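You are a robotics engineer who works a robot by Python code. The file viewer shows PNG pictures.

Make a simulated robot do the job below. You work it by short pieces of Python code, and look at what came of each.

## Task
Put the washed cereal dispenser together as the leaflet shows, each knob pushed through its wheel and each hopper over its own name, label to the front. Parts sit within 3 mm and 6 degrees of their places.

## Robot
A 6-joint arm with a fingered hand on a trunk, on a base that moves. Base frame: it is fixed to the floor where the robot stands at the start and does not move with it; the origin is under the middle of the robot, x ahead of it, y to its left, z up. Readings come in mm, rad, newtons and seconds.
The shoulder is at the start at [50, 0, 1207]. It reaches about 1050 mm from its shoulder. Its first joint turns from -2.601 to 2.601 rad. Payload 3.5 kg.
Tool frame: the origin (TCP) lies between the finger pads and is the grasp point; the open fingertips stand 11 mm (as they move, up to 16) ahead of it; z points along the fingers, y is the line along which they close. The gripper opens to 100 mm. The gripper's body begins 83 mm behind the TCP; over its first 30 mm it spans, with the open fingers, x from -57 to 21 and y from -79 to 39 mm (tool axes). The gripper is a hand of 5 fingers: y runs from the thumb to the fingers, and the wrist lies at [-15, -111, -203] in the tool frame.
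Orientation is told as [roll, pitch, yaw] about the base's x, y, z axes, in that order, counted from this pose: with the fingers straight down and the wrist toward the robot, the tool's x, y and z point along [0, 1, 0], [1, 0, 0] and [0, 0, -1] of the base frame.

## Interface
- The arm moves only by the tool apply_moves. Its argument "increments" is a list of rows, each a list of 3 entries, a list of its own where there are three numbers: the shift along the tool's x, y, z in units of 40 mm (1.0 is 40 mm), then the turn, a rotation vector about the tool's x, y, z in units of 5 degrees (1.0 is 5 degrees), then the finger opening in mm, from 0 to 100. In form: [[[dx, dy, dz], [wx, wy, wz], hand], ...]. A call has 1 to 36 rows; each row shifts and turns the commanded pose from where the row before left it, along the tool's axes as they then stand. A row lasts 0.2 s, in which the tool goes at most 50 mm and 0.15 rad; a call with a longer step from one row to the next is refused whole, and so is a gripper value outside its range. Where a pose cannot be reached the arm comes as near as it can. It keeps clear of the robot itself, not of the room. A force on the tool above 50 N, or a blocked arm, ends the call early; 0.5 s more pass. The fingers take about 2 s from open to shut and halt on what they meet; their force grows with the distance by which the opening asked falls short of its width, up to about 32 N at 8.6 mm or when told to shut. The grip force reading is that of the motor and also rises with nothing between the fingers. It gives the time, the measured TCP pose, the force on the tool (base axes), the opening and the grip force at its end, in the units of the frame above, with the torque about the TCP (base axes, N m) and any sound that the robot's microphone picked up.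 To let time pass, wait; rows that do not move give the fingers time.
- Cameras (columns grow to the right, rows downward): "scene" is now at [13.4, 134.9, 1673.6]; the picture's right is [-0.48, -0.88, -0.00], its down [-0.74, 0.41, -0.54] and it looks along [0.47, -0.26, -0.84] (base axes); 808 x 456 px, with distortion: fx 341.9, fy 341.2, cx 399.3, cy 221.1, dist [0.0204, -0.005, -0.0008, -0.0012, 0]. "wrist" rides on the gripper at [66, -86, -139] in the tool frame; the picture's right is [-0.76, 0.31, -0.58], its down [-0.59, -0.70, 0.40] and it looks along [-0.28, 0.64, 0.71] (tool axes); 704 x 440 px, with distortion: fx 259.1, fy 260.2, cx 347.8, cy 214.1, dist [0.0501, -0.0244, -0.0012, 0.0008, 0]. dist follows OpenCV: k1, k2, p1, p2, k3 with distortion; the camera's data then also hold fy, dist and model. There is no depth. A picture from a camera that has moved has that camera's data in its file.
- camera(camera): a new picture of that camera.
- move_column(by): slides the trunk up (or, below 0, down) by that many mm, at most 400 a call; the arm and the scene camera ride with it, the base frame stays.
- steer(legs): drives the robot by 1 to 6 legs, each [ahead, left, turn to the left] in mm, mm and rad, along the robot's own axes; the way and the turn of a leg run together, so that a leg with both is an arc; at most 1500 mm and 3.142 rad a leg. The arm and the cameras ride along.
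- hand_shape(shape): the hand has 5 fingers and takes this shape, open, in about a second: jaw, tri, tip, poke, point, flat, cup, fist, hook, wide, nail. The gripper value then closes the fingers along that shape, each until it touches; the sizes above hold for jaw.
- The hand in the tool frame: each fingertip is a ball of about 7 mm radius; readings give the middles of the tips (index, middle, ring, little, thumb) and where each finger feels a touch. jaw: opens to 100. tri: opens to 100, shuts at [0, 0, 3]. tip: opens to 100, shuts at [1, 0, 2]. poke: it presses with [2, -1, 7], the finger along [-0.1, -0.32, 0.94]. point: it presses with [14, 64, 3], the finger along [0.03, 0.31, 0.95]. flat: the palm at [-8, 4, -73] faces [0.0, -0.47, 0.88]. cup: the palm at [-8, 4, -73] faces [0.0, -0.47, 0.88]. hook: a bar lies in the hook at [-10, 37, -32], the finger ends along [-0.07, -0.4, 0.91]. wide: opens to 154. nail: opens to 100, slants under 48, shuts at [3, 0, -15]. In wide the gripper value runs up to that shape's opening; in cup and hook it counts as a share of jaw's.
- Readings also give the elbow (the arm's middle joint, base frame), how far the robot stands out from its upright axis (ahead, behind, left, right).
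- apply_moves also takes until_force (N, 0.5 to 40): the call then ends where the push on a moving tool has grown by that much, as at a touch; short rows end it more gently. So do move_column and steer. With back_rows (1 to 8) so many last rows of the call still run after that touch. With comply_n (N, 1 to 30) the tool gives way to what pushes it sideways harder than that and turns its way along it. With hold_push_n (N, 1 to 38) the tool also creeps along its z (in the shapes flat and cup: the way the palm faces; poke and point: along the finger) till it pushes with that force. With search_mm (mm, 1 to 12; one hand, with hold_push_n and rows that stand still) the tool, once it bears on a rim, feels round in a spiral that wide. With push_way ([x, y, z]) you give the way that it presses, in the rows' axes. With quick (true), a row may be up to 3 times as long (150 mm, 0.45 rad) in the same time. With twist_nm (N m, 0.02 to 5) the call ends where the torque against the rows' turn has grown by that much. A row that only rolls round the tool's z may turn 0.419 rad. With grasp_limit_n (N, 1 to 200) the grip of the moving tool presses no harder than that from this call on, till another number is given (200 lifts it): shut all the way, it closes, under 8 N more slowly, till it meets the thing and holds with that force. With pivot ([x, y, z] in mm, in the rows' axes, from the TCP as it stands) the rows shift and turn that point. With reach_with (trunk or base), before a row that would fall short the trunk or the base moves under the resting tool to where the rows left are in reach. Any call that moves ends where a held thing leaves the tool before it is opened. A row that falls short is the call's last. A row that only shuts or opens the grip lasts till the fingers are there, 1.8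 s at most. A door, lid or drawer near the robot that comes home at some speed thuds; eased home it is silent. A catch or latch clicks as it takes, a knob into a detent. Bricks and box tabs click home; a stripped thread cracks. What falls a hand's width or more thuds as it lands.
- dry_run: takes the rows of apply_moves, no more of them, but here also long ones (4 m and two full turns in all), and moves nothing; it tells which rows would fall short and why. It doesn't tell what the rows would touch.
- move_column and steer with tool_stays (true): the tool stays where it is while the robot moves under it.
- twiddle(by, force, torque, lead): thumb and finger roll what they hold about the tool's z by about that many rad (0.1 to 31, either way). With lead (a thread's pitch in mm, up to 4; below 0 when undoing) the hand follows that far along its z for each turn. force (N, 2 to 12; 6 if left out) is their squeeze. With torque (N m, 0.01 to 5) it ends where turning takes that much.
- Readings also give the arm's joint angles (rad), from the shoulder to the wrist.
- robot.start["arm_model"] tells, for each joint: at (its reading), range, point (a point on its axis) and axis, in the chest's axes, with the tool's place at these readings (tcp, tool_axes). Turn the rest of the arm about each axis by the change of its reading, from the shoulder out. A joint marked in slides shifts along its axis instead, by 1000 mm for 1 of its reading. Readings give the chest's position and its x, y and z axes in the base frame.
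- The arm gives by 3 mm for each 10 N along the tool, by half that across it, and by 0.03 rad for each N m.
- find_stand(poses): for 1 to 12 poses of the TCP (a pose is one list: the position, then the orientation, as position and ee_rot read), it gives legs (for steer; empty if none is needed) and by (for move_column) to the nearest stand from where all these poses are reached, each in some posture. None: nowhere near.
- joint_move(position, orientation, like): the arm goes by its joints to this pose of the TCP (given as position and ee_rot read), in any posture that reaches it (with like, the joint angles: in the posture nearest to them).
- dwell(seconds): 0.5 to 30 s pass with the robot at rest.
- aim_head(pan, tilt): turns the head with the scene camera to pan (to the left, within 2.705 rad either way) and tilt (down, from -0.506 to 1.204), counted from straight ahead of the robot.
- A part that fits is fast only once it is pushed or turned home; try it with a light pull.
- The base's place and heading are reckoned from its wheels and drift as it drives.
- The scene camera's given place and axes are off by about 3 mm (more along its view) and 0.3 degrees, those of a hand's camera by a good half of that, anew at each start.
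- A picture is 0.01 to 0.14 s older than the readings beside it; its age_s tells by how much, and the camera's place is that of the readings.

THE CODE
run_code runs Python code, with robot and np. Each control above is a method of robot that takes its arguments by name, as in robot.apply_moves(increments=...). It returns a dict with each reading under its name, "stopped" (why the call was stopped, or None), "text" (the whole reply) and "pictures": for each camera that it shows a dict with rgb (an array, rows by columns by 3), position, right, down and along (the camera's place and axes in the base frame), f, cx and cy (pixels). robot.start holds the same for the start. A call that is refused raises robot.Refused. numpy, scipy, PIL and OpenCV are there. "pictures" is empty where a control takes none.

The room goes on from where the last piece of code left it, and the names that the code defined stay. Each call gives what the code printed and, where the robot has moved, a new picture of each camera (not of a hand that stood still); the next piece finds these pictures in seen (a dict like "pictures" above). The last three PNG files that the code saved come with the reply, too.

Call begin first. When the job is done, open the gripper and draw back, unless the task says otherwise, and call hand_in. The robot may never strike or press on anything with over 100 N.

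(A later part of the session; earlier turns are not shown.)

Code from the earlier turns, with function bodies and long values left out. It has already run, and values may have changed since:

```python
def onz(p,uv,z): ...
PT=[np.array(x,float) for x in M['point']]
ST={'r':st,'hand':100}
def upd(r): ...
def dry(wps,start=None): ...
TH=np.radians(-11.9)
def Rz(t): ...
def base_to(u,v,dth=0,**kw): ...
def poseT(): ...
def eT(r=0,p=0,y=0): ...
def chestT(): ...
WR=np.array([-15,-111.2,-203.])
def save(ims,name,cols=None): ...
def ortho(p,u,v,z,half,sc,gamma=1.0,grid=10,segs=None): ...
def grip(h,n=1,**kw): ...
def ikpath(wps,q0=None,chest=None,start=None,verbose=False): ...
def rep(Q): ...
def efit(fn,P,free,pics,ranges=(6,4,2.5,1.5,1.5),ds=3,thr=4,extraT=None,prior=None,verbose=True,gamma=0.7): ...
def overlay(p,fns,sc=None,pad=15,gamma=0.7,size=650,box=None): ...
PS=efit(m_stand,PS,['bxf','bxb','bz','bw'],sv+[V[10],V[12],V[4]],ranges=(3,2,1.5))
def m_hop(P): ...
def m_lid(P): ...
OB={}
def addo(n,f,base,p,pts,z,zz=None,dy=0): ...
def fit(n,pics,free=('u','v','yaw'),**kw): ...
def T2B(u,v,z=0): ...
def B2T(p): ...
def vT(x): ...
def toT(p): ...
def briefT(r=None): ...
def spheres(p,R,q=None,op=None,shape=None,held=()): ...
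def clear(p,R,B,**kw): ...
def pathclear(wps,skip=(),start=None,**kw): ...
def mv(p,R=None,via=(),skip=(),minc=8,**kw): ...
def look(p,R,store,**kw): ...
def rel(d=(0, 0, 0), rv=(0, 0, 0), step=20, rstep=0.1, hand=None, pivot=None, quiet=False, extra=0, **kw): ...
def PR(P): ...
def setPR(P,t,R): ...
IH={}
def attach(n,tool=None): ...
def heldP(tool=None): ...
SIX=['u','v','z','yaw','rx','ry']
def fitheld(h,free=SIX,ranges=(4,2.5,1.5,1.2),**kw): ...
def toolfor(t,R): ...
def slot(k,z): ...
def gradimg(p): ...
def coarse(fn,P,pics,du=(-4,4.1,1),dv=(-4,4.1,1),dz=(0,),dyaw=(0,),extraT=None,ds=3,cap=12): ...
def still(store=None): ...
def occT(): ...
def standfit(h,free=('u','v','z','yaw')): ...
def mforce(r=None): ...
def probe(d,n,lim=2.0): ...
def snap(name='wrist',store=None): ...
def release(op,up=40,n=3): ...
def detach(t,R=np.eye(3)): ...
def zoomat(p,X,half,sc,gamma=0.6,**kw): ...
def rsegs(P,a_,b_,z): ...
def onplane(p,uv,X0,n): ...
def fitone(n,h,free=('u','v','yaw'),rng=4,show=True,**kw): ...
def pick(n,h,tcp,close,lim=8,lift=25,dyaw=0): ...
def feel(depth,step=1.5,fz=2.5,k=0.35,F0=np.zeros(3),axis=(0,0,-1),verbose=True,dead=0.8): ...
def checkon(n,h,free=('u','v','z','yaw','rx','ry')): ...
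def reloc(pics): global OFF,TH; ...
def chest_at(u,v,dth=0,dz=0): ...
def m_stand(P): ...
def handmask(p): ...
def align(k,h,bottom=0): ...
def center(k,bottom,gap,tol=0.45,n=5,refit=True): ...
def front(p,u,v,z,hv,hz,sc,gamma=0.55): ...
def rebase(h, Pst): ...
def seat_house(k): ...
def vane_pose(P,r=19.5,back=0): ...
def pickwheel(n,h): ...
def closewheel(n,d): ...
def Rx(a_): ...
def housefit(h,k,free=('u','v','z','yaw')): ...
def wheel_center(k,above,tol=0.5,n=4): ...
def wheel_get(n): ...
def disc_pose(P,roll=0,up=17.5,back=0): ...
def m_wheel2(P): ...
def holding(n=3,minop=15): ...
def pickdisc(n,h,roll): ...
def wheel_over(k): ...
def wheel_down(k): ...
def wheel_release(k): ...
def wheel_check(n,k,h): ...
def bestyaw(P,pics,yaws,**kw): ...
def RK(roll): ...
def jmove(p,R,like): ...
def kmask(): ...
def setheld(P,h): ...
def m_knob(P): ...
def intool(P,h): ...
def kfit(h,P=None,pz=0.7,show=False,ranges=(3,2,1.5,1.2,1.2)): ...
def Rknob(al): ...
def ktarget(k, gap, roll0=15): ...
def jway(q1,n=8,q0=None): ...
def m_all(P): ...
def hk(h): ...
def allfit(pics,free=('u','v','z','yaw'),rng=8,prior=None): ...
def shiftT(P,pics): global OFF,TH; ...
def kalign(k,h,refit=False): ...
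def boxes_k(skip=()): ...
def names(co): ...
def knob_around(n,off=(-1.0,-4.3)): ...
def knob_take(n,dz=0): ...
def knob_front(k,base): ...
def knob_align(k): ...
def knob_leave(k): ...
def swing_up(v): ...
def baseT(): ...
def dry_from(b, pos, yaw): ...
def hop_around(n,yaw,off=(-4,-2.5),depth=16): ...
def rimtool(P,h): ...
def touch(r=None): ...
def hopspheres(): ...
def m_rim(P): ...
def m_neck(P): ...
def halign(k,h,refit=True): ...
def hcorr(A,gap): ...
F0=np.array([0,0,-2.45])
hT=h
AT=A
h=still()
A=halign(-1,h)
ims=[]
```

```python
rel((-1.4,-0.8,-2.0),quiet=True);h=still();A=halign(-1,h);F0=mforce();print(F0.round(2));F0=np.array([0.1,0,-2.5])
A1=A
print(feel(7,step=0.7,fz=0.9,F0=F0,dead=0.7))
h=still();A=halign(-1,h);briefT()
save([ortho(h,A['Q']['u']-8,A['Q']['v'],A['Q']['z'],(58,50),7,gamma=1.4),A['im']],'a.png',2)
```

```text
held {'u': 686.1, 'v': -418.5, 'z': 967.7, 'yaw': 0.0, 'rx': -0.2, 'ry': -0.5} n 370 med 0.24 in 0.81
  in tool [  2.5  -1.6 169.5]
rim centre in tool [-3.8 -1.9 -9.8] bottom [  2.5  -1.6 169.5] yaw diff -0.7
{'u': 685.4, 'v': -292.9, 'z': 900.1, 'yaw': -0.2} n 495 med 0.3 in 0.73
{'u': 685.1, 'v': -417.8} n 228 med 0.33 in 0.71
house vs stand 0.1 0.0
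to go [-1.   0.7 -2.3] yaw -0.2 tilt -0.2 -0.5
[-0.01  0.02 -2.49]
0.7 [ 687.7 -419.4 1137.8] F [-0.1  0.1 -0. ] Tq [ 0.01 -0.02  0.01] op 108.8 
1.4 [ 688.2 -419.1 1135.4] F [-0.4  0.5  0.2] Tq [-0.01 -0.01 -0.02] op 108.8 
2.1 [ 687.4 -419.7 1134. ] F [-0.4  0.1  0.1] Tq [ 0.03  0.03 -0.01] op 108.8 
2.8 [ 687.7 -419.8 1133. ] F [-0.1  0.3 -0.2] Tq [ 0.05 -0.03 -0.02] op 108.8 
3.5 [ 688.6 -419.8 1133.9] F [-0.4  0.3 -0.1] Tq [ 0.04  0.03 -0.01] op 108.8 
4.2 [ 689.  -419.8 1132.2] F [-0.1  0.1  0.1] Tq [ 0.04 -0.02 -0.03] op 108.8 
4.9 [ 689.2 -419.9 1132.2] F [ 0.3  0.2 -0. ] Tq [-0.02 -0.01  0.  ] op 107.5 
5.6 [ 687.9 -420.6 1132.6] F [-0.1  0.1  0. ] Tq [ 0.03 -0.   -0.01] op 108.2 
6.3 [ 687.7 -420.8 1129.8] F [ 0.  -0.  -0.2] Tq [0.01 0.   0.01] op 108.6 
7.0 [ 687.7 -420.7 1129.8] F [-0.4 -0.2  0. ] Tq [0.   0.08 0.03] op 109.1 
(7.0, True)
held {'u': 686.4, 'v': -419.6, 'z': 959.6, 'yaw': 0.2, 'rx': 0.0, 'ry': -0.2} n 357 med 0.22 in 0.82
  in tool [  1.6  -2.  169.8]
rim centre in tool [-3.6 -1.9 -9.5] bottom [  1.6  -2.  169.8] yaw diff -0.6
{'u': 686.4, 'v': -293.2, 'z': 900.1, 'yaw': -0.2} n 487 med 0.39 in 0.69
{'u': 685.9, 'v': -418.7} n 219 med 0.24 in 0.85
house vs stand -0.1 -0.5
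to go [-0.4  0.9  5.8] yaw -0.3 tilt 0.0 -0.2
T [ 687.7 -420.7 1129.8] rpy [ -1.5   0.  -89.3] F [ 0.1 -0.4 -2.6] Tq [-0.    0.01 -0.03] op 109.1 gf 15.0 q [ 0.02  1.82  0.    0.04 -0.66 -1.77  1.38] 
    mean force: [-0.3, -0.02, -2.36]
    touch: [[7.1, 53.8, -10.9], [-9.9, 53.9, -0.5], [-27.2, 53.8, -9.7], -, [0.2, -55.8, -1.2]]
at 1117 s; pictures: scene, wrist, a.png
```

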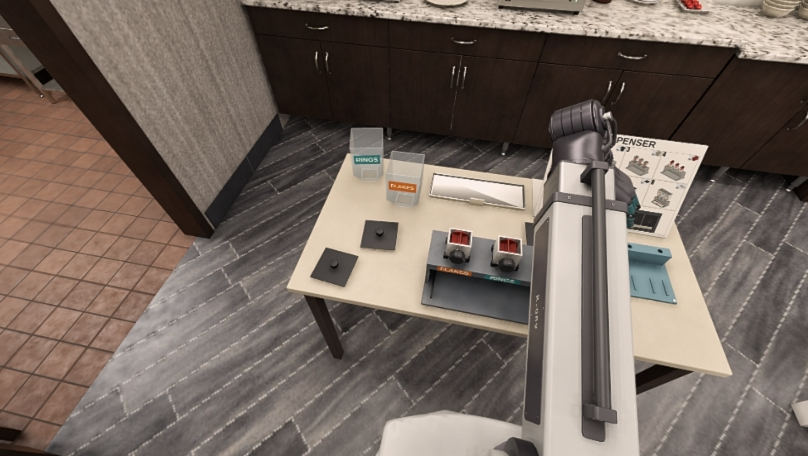

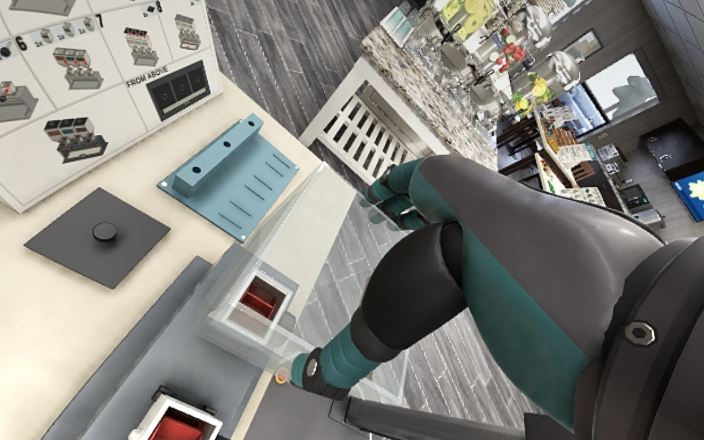

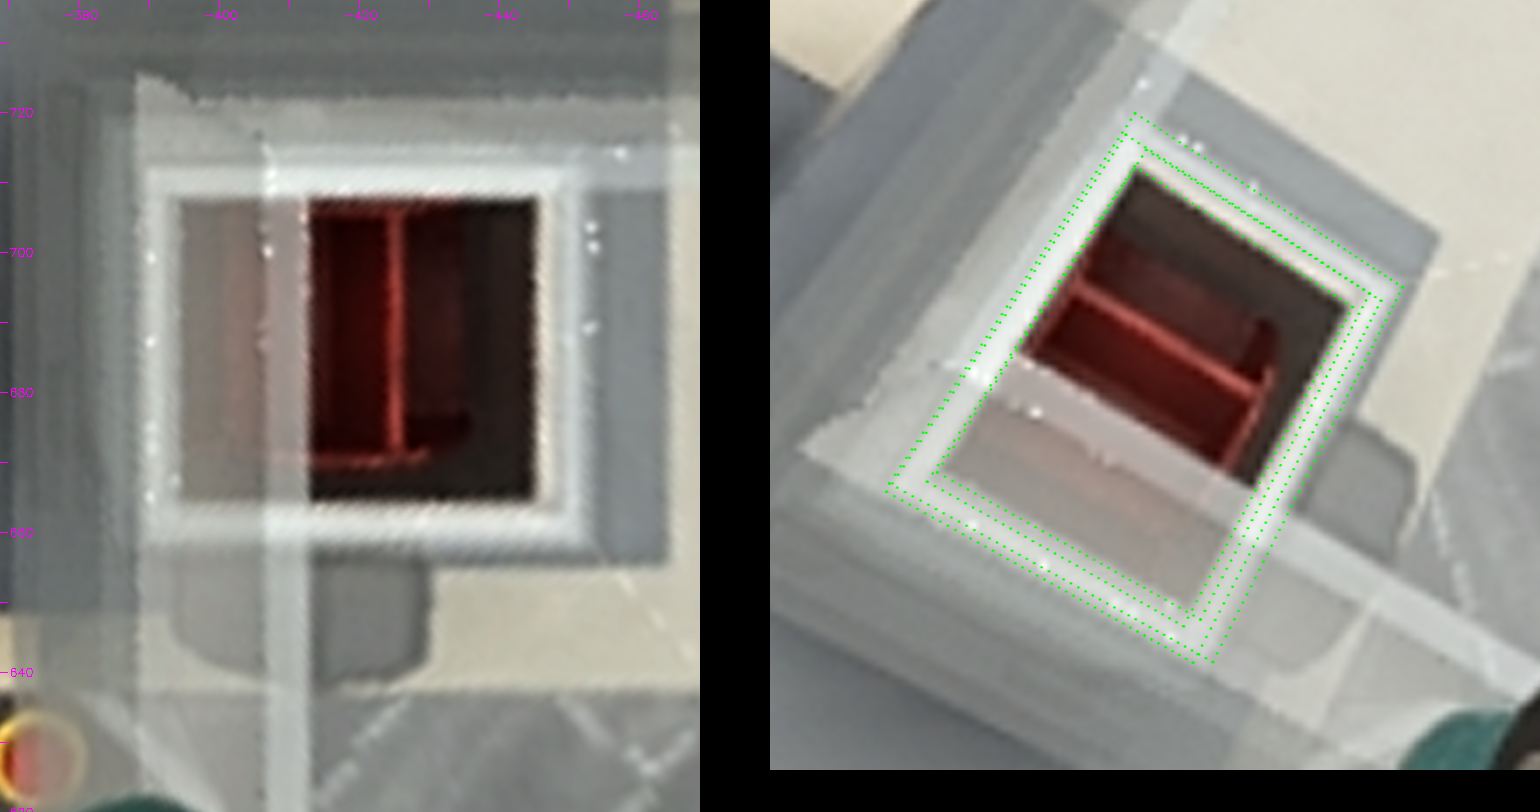

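```python
rel((0,0.5,0),quiet=True)
print(feel(9,step=0.7,fz=2.0,F0=F0,dead=0.7))
h=still();A=halign(-1,h);briefT()
save([ortho(h,A['Q']['u']-8,A['Q']['v'],A['Q']['z'],(58,50),7,gamma=1.4),A['im']],'a.png',2)
```

```text
0.7 [ 688.2 -420.  1129.7] F [-0.1 -0.2 -0.4] Tq [ 0.02  0.   -0.01] op 109.1 
1.4 [ 688.5 -419.4 1128.7] F [-0.   0.  -0.1] Tq [ 0.01 -0.03  0.01] op 107.5 
2.1 [ 688.4 -420.  1127.1] F [-0.6 -0.1  0. ] Tq [ 0.02 -0.01 -0.03] op 107.5 
2.8 [ 687.7 -418.9 1126.1] F [-0.1 -0.  -0.1] Tq [ 0.01 -0.03 -0.02] op 107.5 
3.5 [ 687.9 -419.2 1126.4] F [ 0.1 -0.1  0. ] Tq [-0.04 -0.02 -0.01] op 108.8 
4.2 [ 688.2 -419.4 1125.9] F [ 0.1 -0.2  0.5] Tq [ 0.    0.   -0.05] op 108.7 
4.9 [ 687.8 -419.2 1124.5] F [ 0.2 -0.3  3.6] Tq [-0.01  0.02  0.01] op 107.5 
(4.9, False)
held {'u': 686.3, 'v': -417.2, 'z': 955.0, 'yaw': -0.1, 'rx': 0.2, 'ry': -0.3} n 371 med 0.27 in 0.81
  in tool [  1.9  -3.  169.8]
rim centre in tool [-3.6 -1.9 -9.5] bottom [  1.9  -3.  169.8] yaw diff -0.8
{'u': 686.4, 'v': -292.8, 'z': 900.0, 'yaw': -0.2} n 533 med 0.33 in 0.7
{'u': 686.0, 'v': -418.1} n 236 med 0.23 in 0.86
house vs stand 0.0 -0.3
to go [-0.3 -0.9 10.3] yaw -0.1 tilt 0.2 -0.3
T [ 687.8 -419.2 1124.4] rpy [ -1.4  -0.1 -89.3] F [-0.   0.1  1.7] Tq [-0.09  0.    0.02] op 107.5 gf 15.0 q [ 0.02  1.8   0.    0.04 -0.66 -1.76  1.39] 
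    mean force: [0.03, -0.18, 2.19]
    touch: [[6.1, 53.7, -11.4], [-10.2, 54.4, -1.1], [-27.9, 53.6, -9.7], -, [0.3, -55.5, -1.1]]
at 1126 s; pictures: scene, wrist, a.png
```

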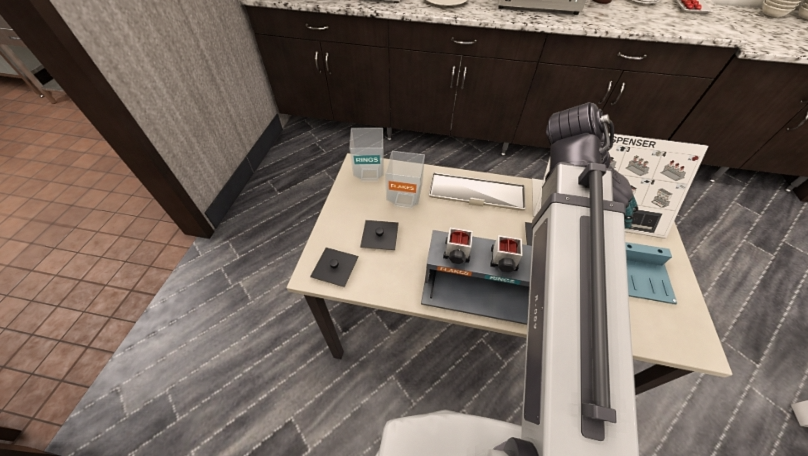

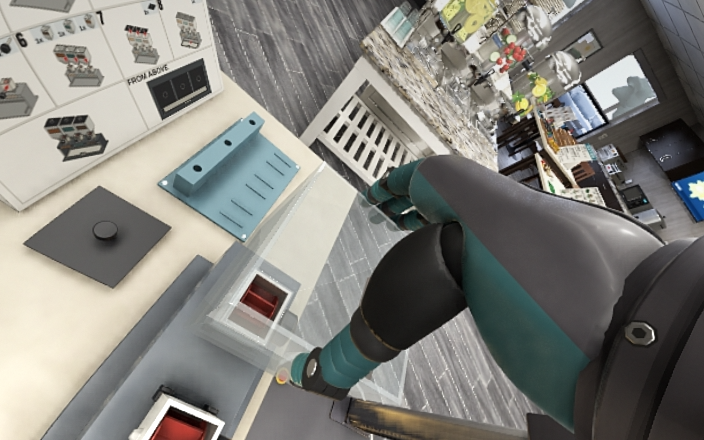

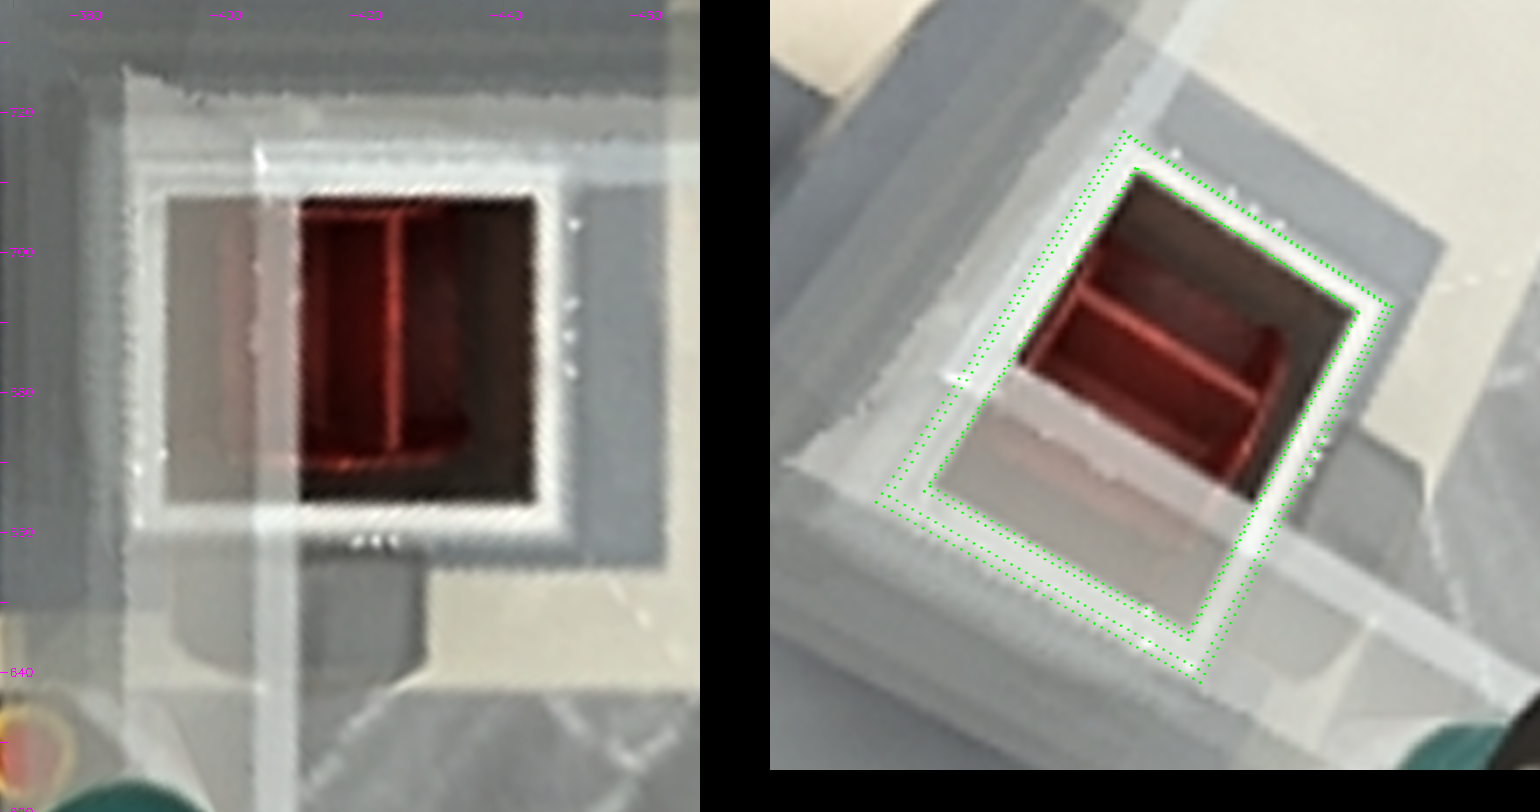

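```python
def hop_release(k):
    rel((0,0,0.6),quiet=True,extra=3);print('F',mforce().round(1))
    for op in (112,120,130): r=grip(op,3);print(op,r['opening'],touch(),mforce().round(1))
    ST['held']=();n=IH['n'];detach(np.array([686.2,slot(k,0)[1],953.7]))
    pA,RA=poseT();r=rel(RA@np.array([0,-1.5,-5]),step=3,until_force=2,quiet=True);print(touch())
    r=rel((0,0,30),step=8,until_force=2)
    h=still();Pa=efit(m_all,coarse(m_all,PS,[h],(-5,5.1,1),(-5,5.1,1)),['u','v','z','yaw'],[h],ranges=(2.5,1.5,1.2),prior={'z':1.0})
    P=efit(m_hop,OB[n][1],SIX,[h],ranges=(3,2,1.5,1.2),thr=2);t,R=PR(Pa);print('hopper vs slot',(R.T@(PR(P)[0]-t)-np.array([0,125*k,55])).round(1))
    save([overlay(h,m_hop(P),size=800)],'a.png',1);return h
h=hop_release(-1)
```

```text
F [ 0.6 -0.1  0.2]
112 111.0 touch: [[7.2, 54.9, -10.5], -, -, -, [1.2, -56.9, -3.4]] [ 0.2 -0.1  0.3]
120 119.2 no touch [-0.  -0.   0.5]
130 130.1 no touch [-0.2 -0.2 -0. ]
no touch
T [ 687.3 -418.5 1160.1] rpy [ -1.4   0.  -89.3] F [0.8 0.1 0.4] Tq [-0.    0.02 -0.02] op 130.1 gf 0.1 q [ 0.02  1.87  0.    0.05 -0.67 -1.81  1.35] 
{'u': 686.7, 'v': -292.9, 'z': 900.8, 'yaw': -0.0} n 537 med 0.34 in 0.74
{'u': 687.1, 'v': -417.9, 'z': 955.5, 'yaw': 0.1, 'rx': 0.1, 'ry': -0.1} n 434 med 0.22 in 0.93
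hopper vs slot [ 0.4  0.  -0.3]
at 1134 s; pictures: scene, wrist, a.png
```

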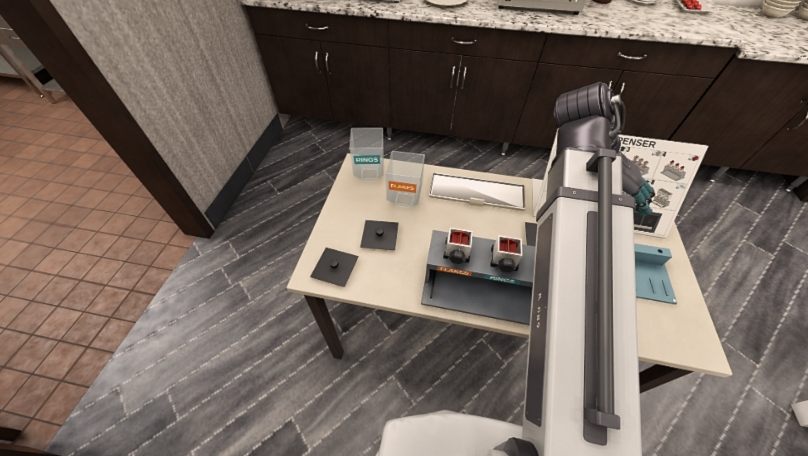

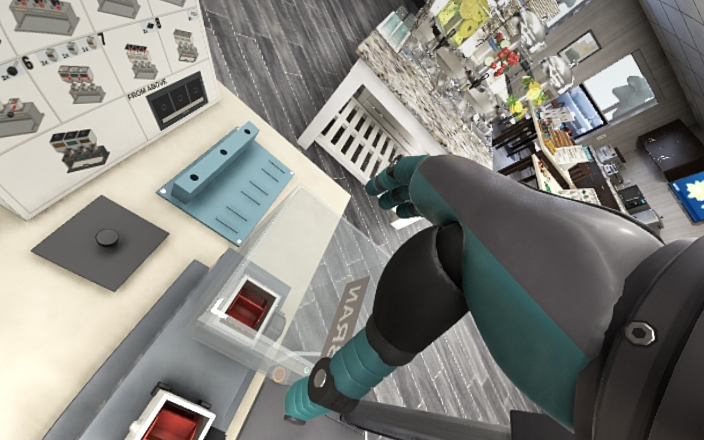

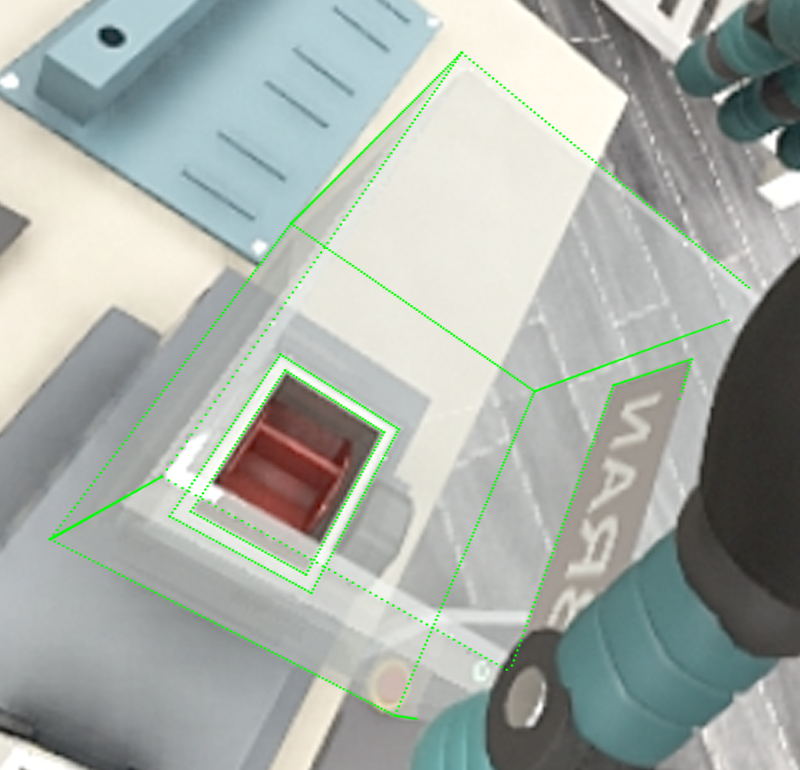

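```python
_sph=spheres
def spheres(p,R,q=None,op=None,shape=None,held=()):
    C,rr=_sph(p,R,q,op,shape,held);cp,cR=chestT();sh=cp+cR@PT[1];w=p+R@WR;L=np.linalg.norm(sh-w);d=(sh-w)/L;ks=np.arange(130,L,30)
    return np.vstack([C,w+ks[:,None]*d]),np.r_[rr,np.full(len(ks),72.)]
pA,RA=poseT()
mv((800,-230,1200),eT(0,0,0),via=[((700,-400,1190),eT(0,0,-80)),((780,-300,1200),eT(0,0,-40))],step=35,rstep=0.12)
grip(140,2)
base_to(170,80);upd(robot.aim_head(pan=0.1,tilt=0.9))
KP=[];h1=look((860,-60,1200),eT(0,0,-40),KP,step=40);briefT()
Pa=allfit(KP,rng=10)
save([overlay(h1,[m_all(Pa)],box=np.array([0,0,704,440]),sc=2)],'a.png',1)
```

```text
T [ 801.9 -229.6 1200.8] rpy [-0.3 -0.3  0.2] F [ 0.6  0.3 -0.7] Tq [-0.01 -0.    0.  ] op 130.1 gf 0.1 q [-0.1   1.93  0.    0.08 -0.07 -1.28  0.1 ] 
base [164.32  91.38   0.  ] 0.3795207443025095 None
T [ 862.2  -60.8 1198.5] rpy [ -0.1  -0.2 -39.7] F [-0.4 -0.8  0.4] Tq [ 0.02 -0.01  0.02] op 140.0 gf 0.1 q [ 0.17  1.91  0.    0.11 -0.32 -1.34  0.52] 
    mean force: [0.08, 0.02, 0.1]
{'u': 685.5, 'v': -292.4, 'z': 901.8, 'yaw': -0.2} n 276 med 0.26 in 0.77
at 1145 s; pictures: scene, wrist, a.png
```

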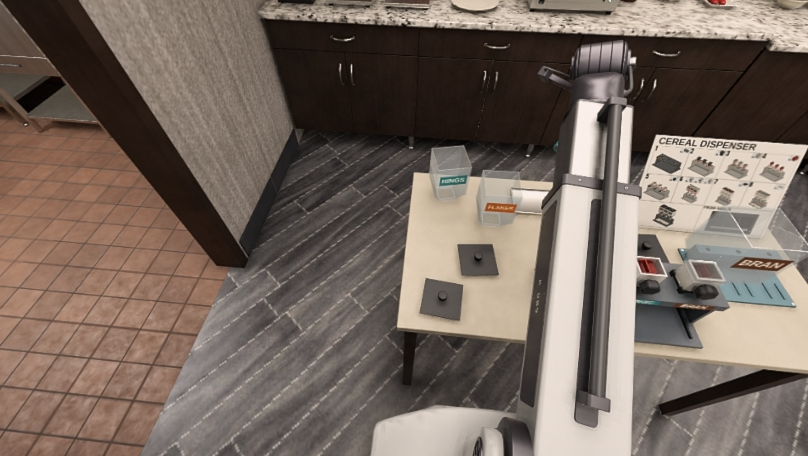

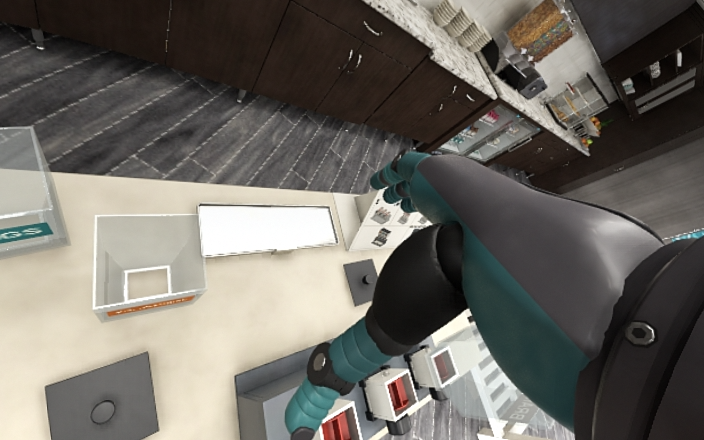

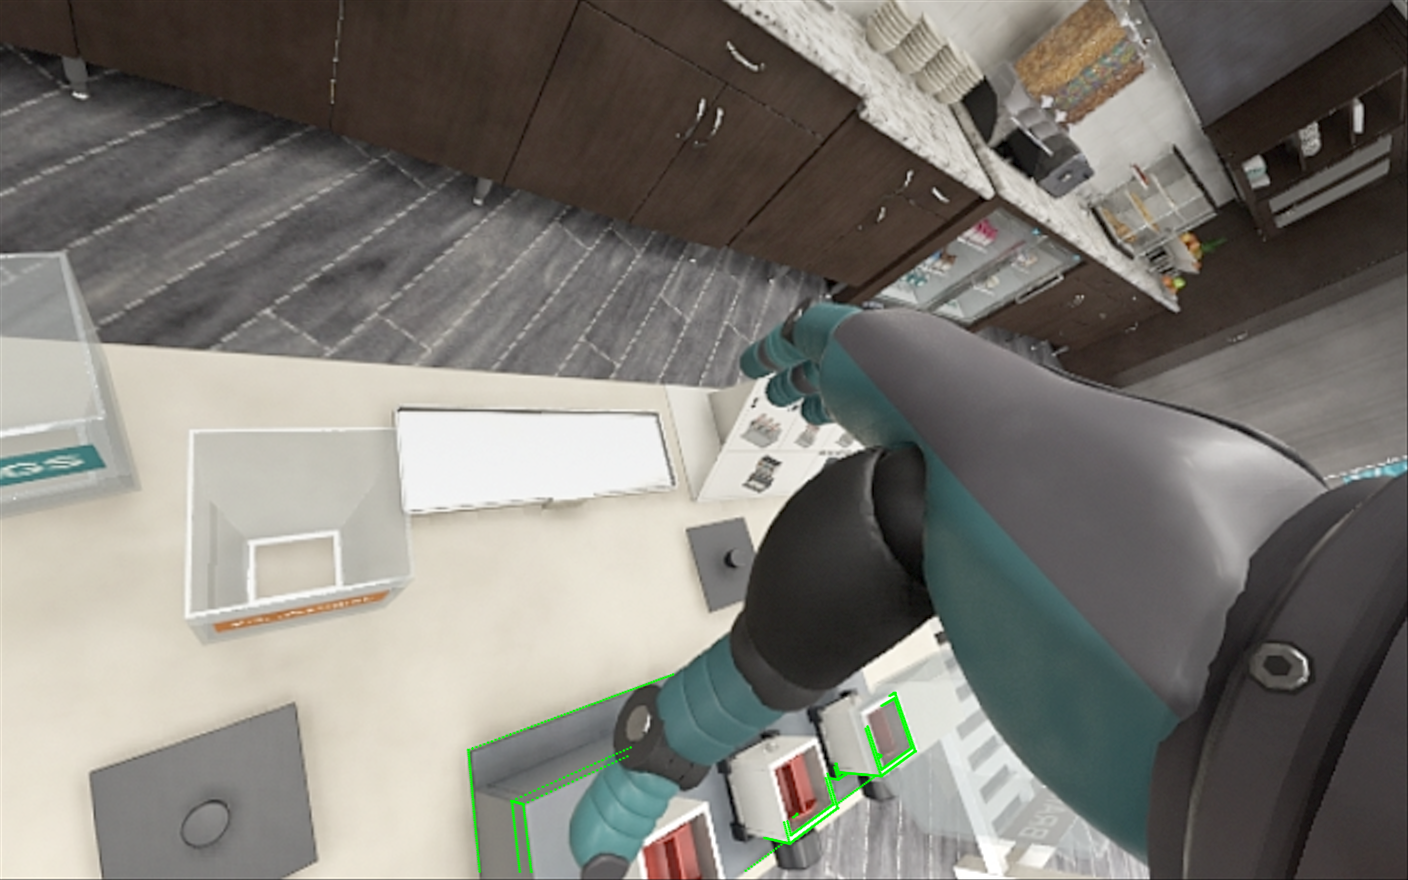

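```python
HP=[];h2=look((1030,130,1060),eT(0,0,5),HP,step=40,via=[((950,60,1150),eT(0,0,-10))]);h3=look((1059,184,1000),eT(0,0,13.3),HP,step=40)
P=OB['RINGS'][1];P=coarse(m_hop,P,HP,(-6,6.1,1),(-6,6.1,1),dyaw=(-1,0,1));P=efit(m_hop,P,['u','v','yaw'],HP,ranges=(2.5,1.5,1.2),thr=2);OB['RINGS']=(m_hop,P)
h0=hop_around('RINGS',P['yaw'],off=(-3,0.8),depth=12.5)
```

```text
{'u': 1059.6, 'v': 180.4, 'yaw': 13.2} n 1071 med 0.18 in 0.96
{'u': 1059.5, 'v': 180.6, 'yaw': 13.2} n 483 med 0.16 in 0.92
{'u': 1059.8, 'v': 179.8, 'z': 758.3, 'yaw': 13.3} n 414 med 0.17 in 0.93
rim centre in tool [ -2.6   0.5 -12.7] yaw diff -0.0
T [1058.7  183.4  927.1] rpy [-0.4 -0.3 13.3] F [-0.3  0.3  0.1] Tq [-0.03  0.   -0.02] op 140.0 gf 0.1 q [-0.07  1.46  0.    0.26  0.12 -0.82 -0.21] 
    mean force: [0.01, 0.08, 0.18]
[[6.4, 75.6, -14.2], [-11.7, 76.6, -9.8], [-26.6, 77.8, -13.9], [-44.4, 71.4, -35.7], [-0.5, -77.8, -9.8]]
at 1154 s; pictures: scene, wrist, a.png
```

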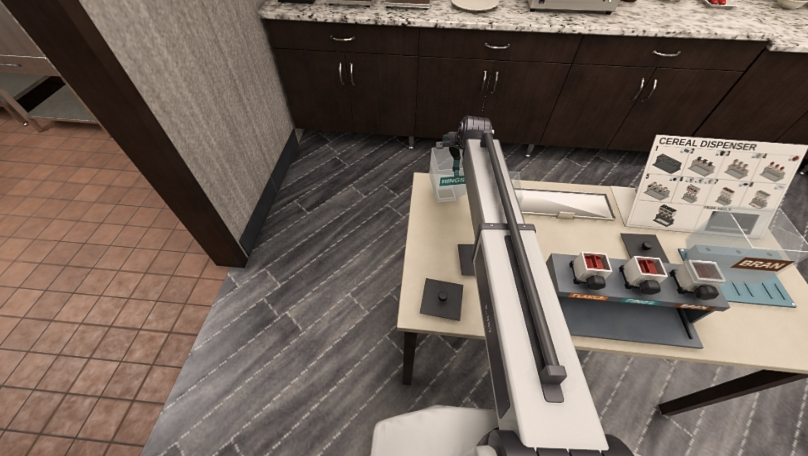

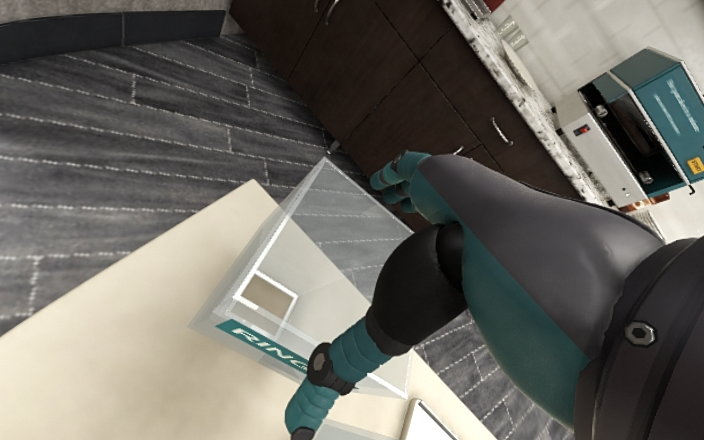

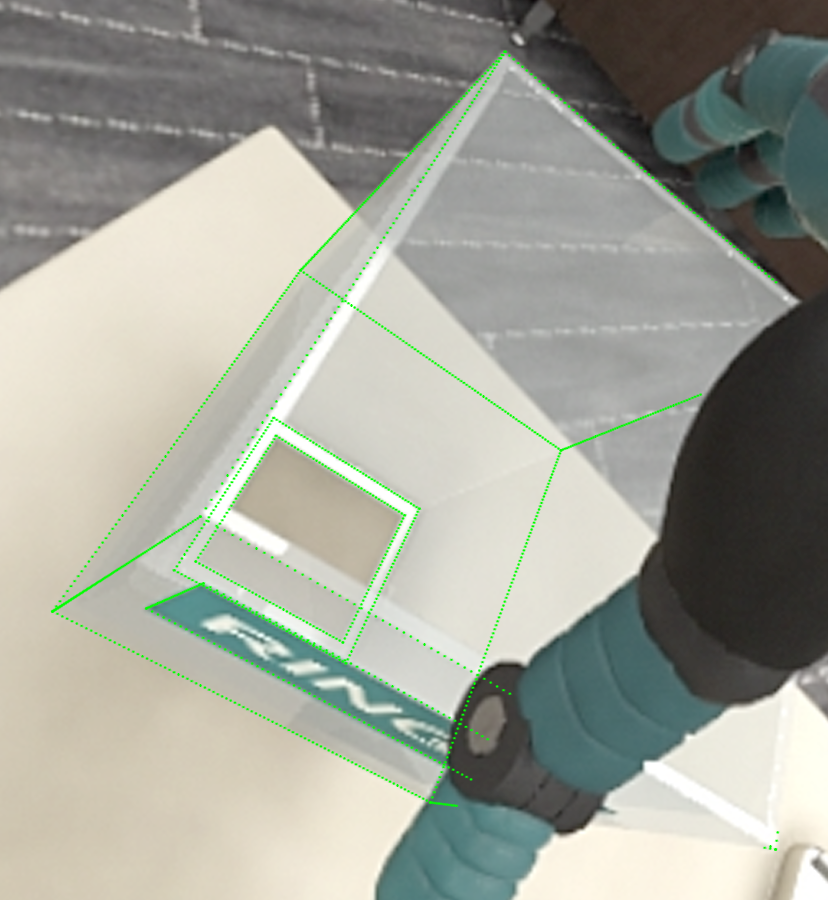

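```python
def hop_grip(n):
    grip(130,3,grasp_limit_n=12);grip(124,3);pA,RA=poseT();rel(RA@np.array([0,1.8,0]),quiet=True);print(touch())
    for op in (121,118,114):
        r=grip(op,3);print(op,r['opening'],'gf',r['gripper_force'],'F',mforce().round(1),touch())
        if touch().count('[')>=4: break
    r=grip(100,4,grasp_limit_n=15);briefT();holding(3,100)
    h=still();P=efit(m_hop,dict(OB[n][1],rx=0,ry=0),SIX,[h],ranges=(3,2,1.5,1.2),thr=2);OB[n]=(m_hop,P);attach(n,h['tool'])
    r=rel((0,0,14),step=4,extra=4);holding(3,100)
    h=still();P=fitheld(h,ranges=(4,2.5,1.5,1.2),thr=2);rimtool(P,h);ST['held']=hopspheres()
    save([overlay(h,m_hop(P),size=700)],'a.png',1)
hop_grip('RINGS')
```

```text
no touch
121 122.5 gf 0.0 F [ 0.1  0.  -0.1] no touch
118 115.8 gf 2.6 F [-0.1 -0.1  0.3] touch: [[7.2, 54.7, -12.9], -, [-28.2, 54.0, -13.2], -, [0.7, -56.0, -2.3]]
T [1060.4  182.6  928.3] rpy [-0.3 -0.2 13.3] F [-0.9 -0.6  2.6] Tq [0.02 0.05 0.01] op 109.8 gf 14.8 q [-0.07  1.47  0.    0.26  0.12 -0.83 -0.21] 
    mean force: [0.01, -0.35, 2.23]
    touch: [[7.0, 54.6, -11.9], [-11.1, 54.0, -11.3], [-27.5, 53.9, -11.5], -, [0.2, -56.7, 1.2]]
{'u': 1059.1, 'v': 180.7, 'z': 759.5, 'yaw': 13.1, 'rx': 0.1, 'ry': 0.1} n 381 med 0.17 in 0.93
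T [1060.7  183.6  940. ] rpy [-0.3 -0.2 13.3] F [ 0.3 -0.5 -2.5] Tq [-0.01 -0.01  0.  ] op 109.3 gf 14.7 q [-0.07  1.48  0.    0.26  0.12 -0.84 -0.21] 
    mean force: [0.05, 0.13, -2.47]
    touch: [[7.1, 55.6, -12.0], [-11.4, 53.8, -0.8], [-27.4, 53.7, -12.3], -, [0.5, -55.4, -0.7]]
held {'u': 1059.3, 'v': 182.4, 'z': 771.4, 'yaw': 13.3, 'rx': 0.6, 'ry': -0.3} n 416 med 0.17 in 0.92
  in tool [ -0.6  -1.3 168.6]
rim centre in tool [ -3.6  -1.4 -10.8] bottom [ -0.6  -1.3 168.6] yaw diff -0.0
at 1163 s; pictures: scene, wrist, a.png
```

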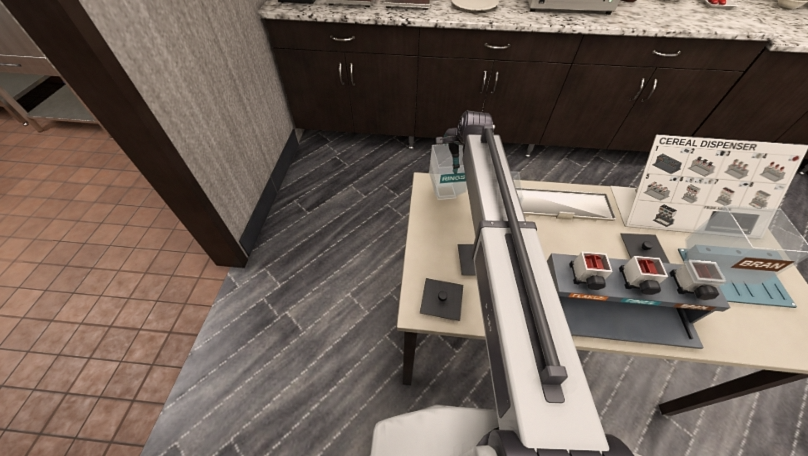

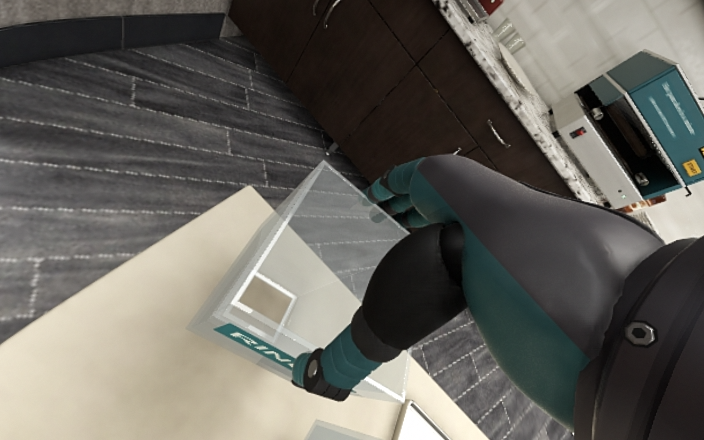

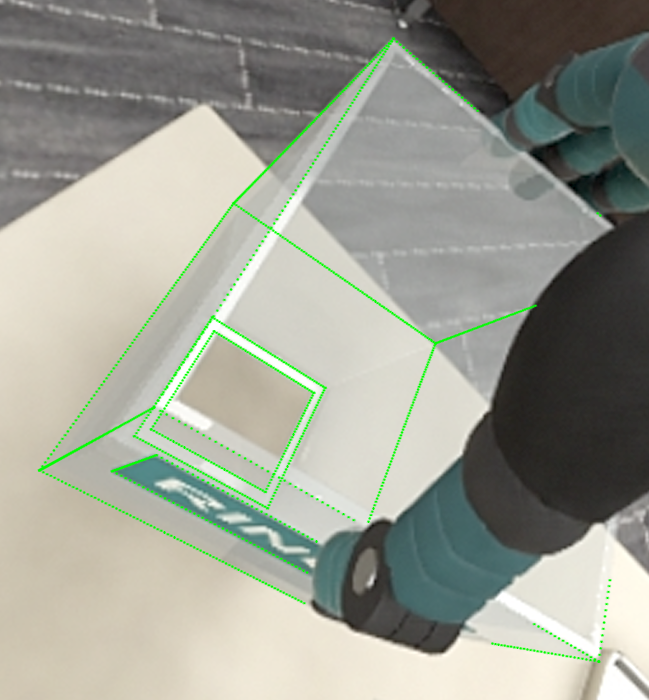

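```python
def hop_carry(k,mids):
    tp,tR=toolfor((686.2,slot(k,0)[1]+3,964+20),np.eye(3));pA,RA=poseT()
    W=[(np.array([pA[0]-15,pA[1],tp[2]+10]),RA)]+[(np.array([m_[0],m_[1],tp[2]+10]),tR) for m_ in mids]+[(tp+np.array([0,35,6]),tR),(tp,tR)]
    c=pathclear(W,held=ST['held']);d=dry([(T2B(*w[0]),Rz(TH)@w[1]) for w in W]);print(c,d);rep(ikpath(W).round(2))
    assert c[0]>8 and 'every' in d
    for w in W:
        mv(*w,step=18,rstep=0.05,quiet=True);holding(3,100)
    briefT();h=still();fitheld(h,ranges=(4,2.5,1.5,1.2),thr=2);A=halign(k,h);save([A['im'],A['raw']],'a.png',2);return A
upd(robot.aim_head(pan=-0.5,tilt=0.9))
A=hop_carry(0,[(850,0),(730,-180)])
```

```text
(16.0, 'BRAN', [-48.0, -47.0, 59.0], [688.0, -287.0, 1153.0]) every row is in reach
end [ 0.83  1.84  0.    0.07  0.46 -1.38 -0.81] min [-0.07  1.53  0.    0.03  0.09 -1.39 -0.81] max [ 0.83  1.88  0.    0.26  0.46 -0.89 -0.16] ok True
pos [1069.5  -41.  1022.2] rpy [-0.34 -0.23  1.03] F [0.6, -0.4, -0.1] open 101.2 gf 0.1 q [-0.072, 1.595, 0.0, 0.253, 0.11, -0.953, -0.192] STOP: stopped in row 7: the held thing left the tool; the commanded pose is now the measured one 
Traceback (most recent call last):
  File "code180", line 10, in <module>
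    A=hop_carry(0,[(850,0),(730,-180)])
  File "code180", line 7, in hop_carry
    mv(*w,step=18,rstep=0.05,quiet=True);holding(3,100)
                                         ~~~~~~~^^^^^^^
  File "code92", line 13, in holding
    if not ok: raise RuntimeError('not holding: %s %s'%(r['opening'],t))
               ^^^^^^^^^^^^^^^^^^^^^^^^^^^^^^^^^^^^^^^^^^^^^^^^^^^^^^^^^
RuntimeError: not holding: 101.2 []
at 1167 s; pictures: scene, wrist
```

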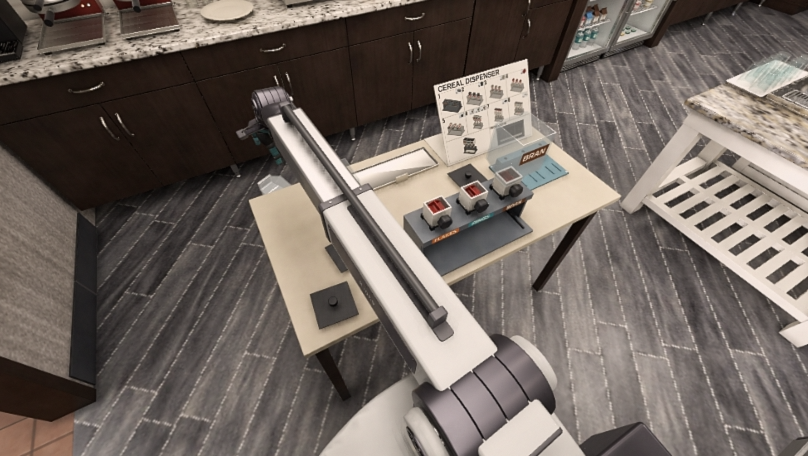

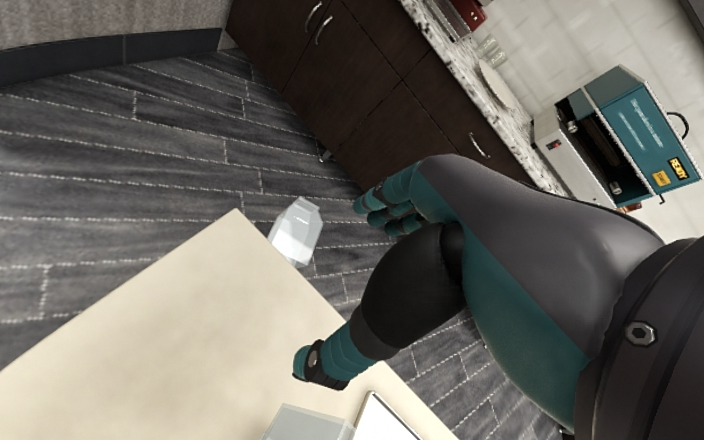

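```python
print(ST['r']['text'])
ST['held']=();RG=dict(IH);IH.clear()
r=upd(robot.dwell(seconds=3));print([l for l in r['text'].split('\n') if 'sound' in l or 'heard' in l],r.keys())
h=snap();s=snap('scene');briefT()
save([h['rgb'],s['rgb']],'a.png',1)
```

```text
time: 1166.5
position: [1069.5, -41.0, 1022.2]
ee_rot: [-0.006, -0.004, 0.018]
wrist_force: [0.6, -0.4, -0.1]
wrist_torque: [0.02, 0.01, -0.02]
opening: 101.2
gripper_force: 0.1
shape: wide
fingertips: [[5.7, 54.9, -0.1], [-10.7, 57.3, 4.0], [-26.9, 57.1, 0.0], [-42.4, 54.9, -21.5], [-0.5, -57.4, 2.7]]
joint angles: [-0.072, 1.595, 0.0, 0.253, 0.11, -0.953, -0.192]
elbow: [862.2, -44.3, 1221.2]
joints allow a turn about the tool's z of: [1.396, -1.047]
trunk travel left (down, up): [-702.0, 8.0]
robot x, y, heading: [181.2, 57.4, -0.208]
stands out: [961.0, 334.0, 318.0, 310.0]
chest position: [183.9, 54.5, 1207.7]
chest axes: [[0.978, -0.2084, 0.0001], [0.2084, 0.978, -0.0008], [0.0001, 0.0008, 1.0]]
head pan, tilt: [-0.497, 0.901]
stopped in row 7: the held thing left the tool; the commanded pose is now the measured one
['heard: thud, thud, thud'] dict_keys(['stopped', 'text', 'time', 'position', 'ee_rot', 'wrist_force', 'mean force', 'wrist_torque', 'opening', 'gripper_force', 'shape', 'fingertips', 'joint angles', 'elbow', 'trunk travel left (down, up)', 'robot x, y, heading', 'stands out', 'chest position', 'chest axes', 'head pan, tilt', 'heard', 'pictures'])
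T [1052.9  184.  1022.3] rpy [-0.3 -0.2 13.3] F [ 0.2 -0.6  0.2] Tq [0.01 0.   0.  ] op 100.5 gf 0.0 q [-0.07  1.6   0.    0.25  0.11 -0.95 -0.19] 
    mean force: [0.05, -0.01, 0.05]
    heard: thud, thud, thud
at 1171 s; pictures: scene, wrist, a.png
```

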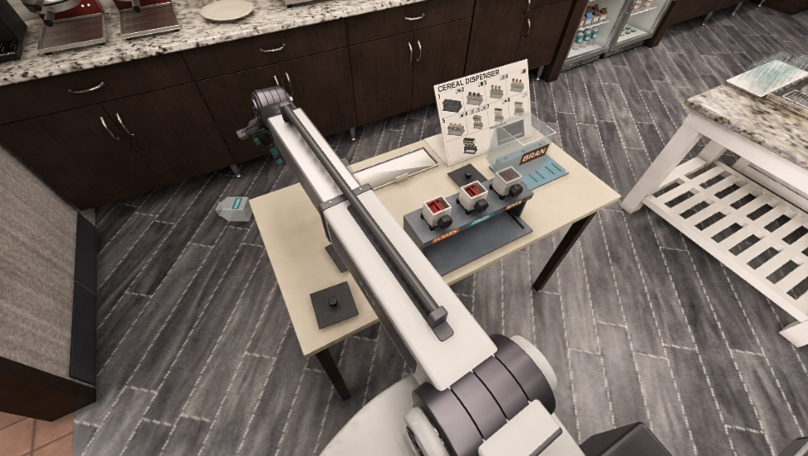

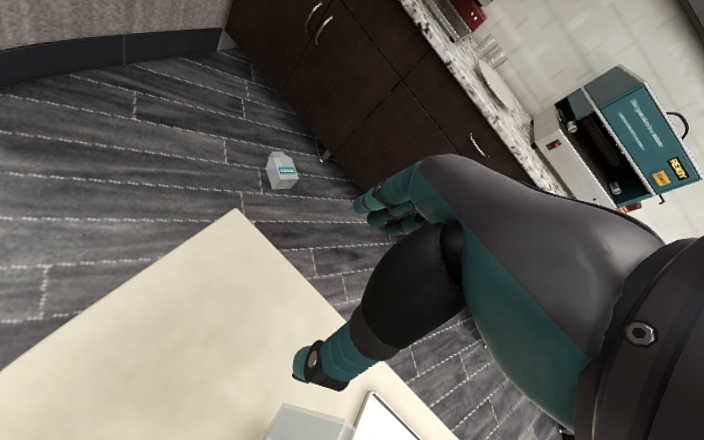

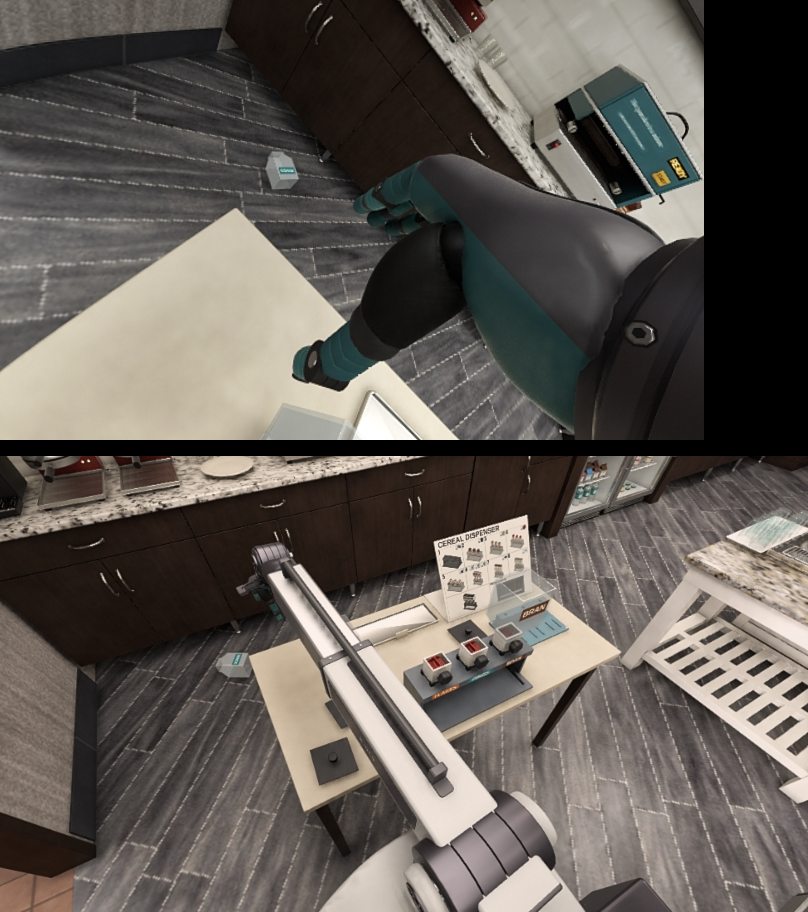

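```python
print('hopper',onz(h,(282,171),55),onz(s,(234,209),55))
S=[s]
for pan,tilt in ((0.3,0.75),(0.9,0.8),(0.5,0.45)):
    upd(robot.aim_head(pan=pan,tilt=tilt));S.append(snap('scene'))
ims=[ortho(p_,1000,500,0,(1400,1100),0.36,gamma=0.6,grid=100) for p_ in S[1:3]]
save(ims,'a.png',2);save([p_['rgb'] for p_ in S[1:]],'b.png',2)
```

```text
hopper [1885.54  450.25   55.  ] [1880.56  463.43   55.  ]
at 1176 s; pictures: scene, wrist, a.png, b.png
```

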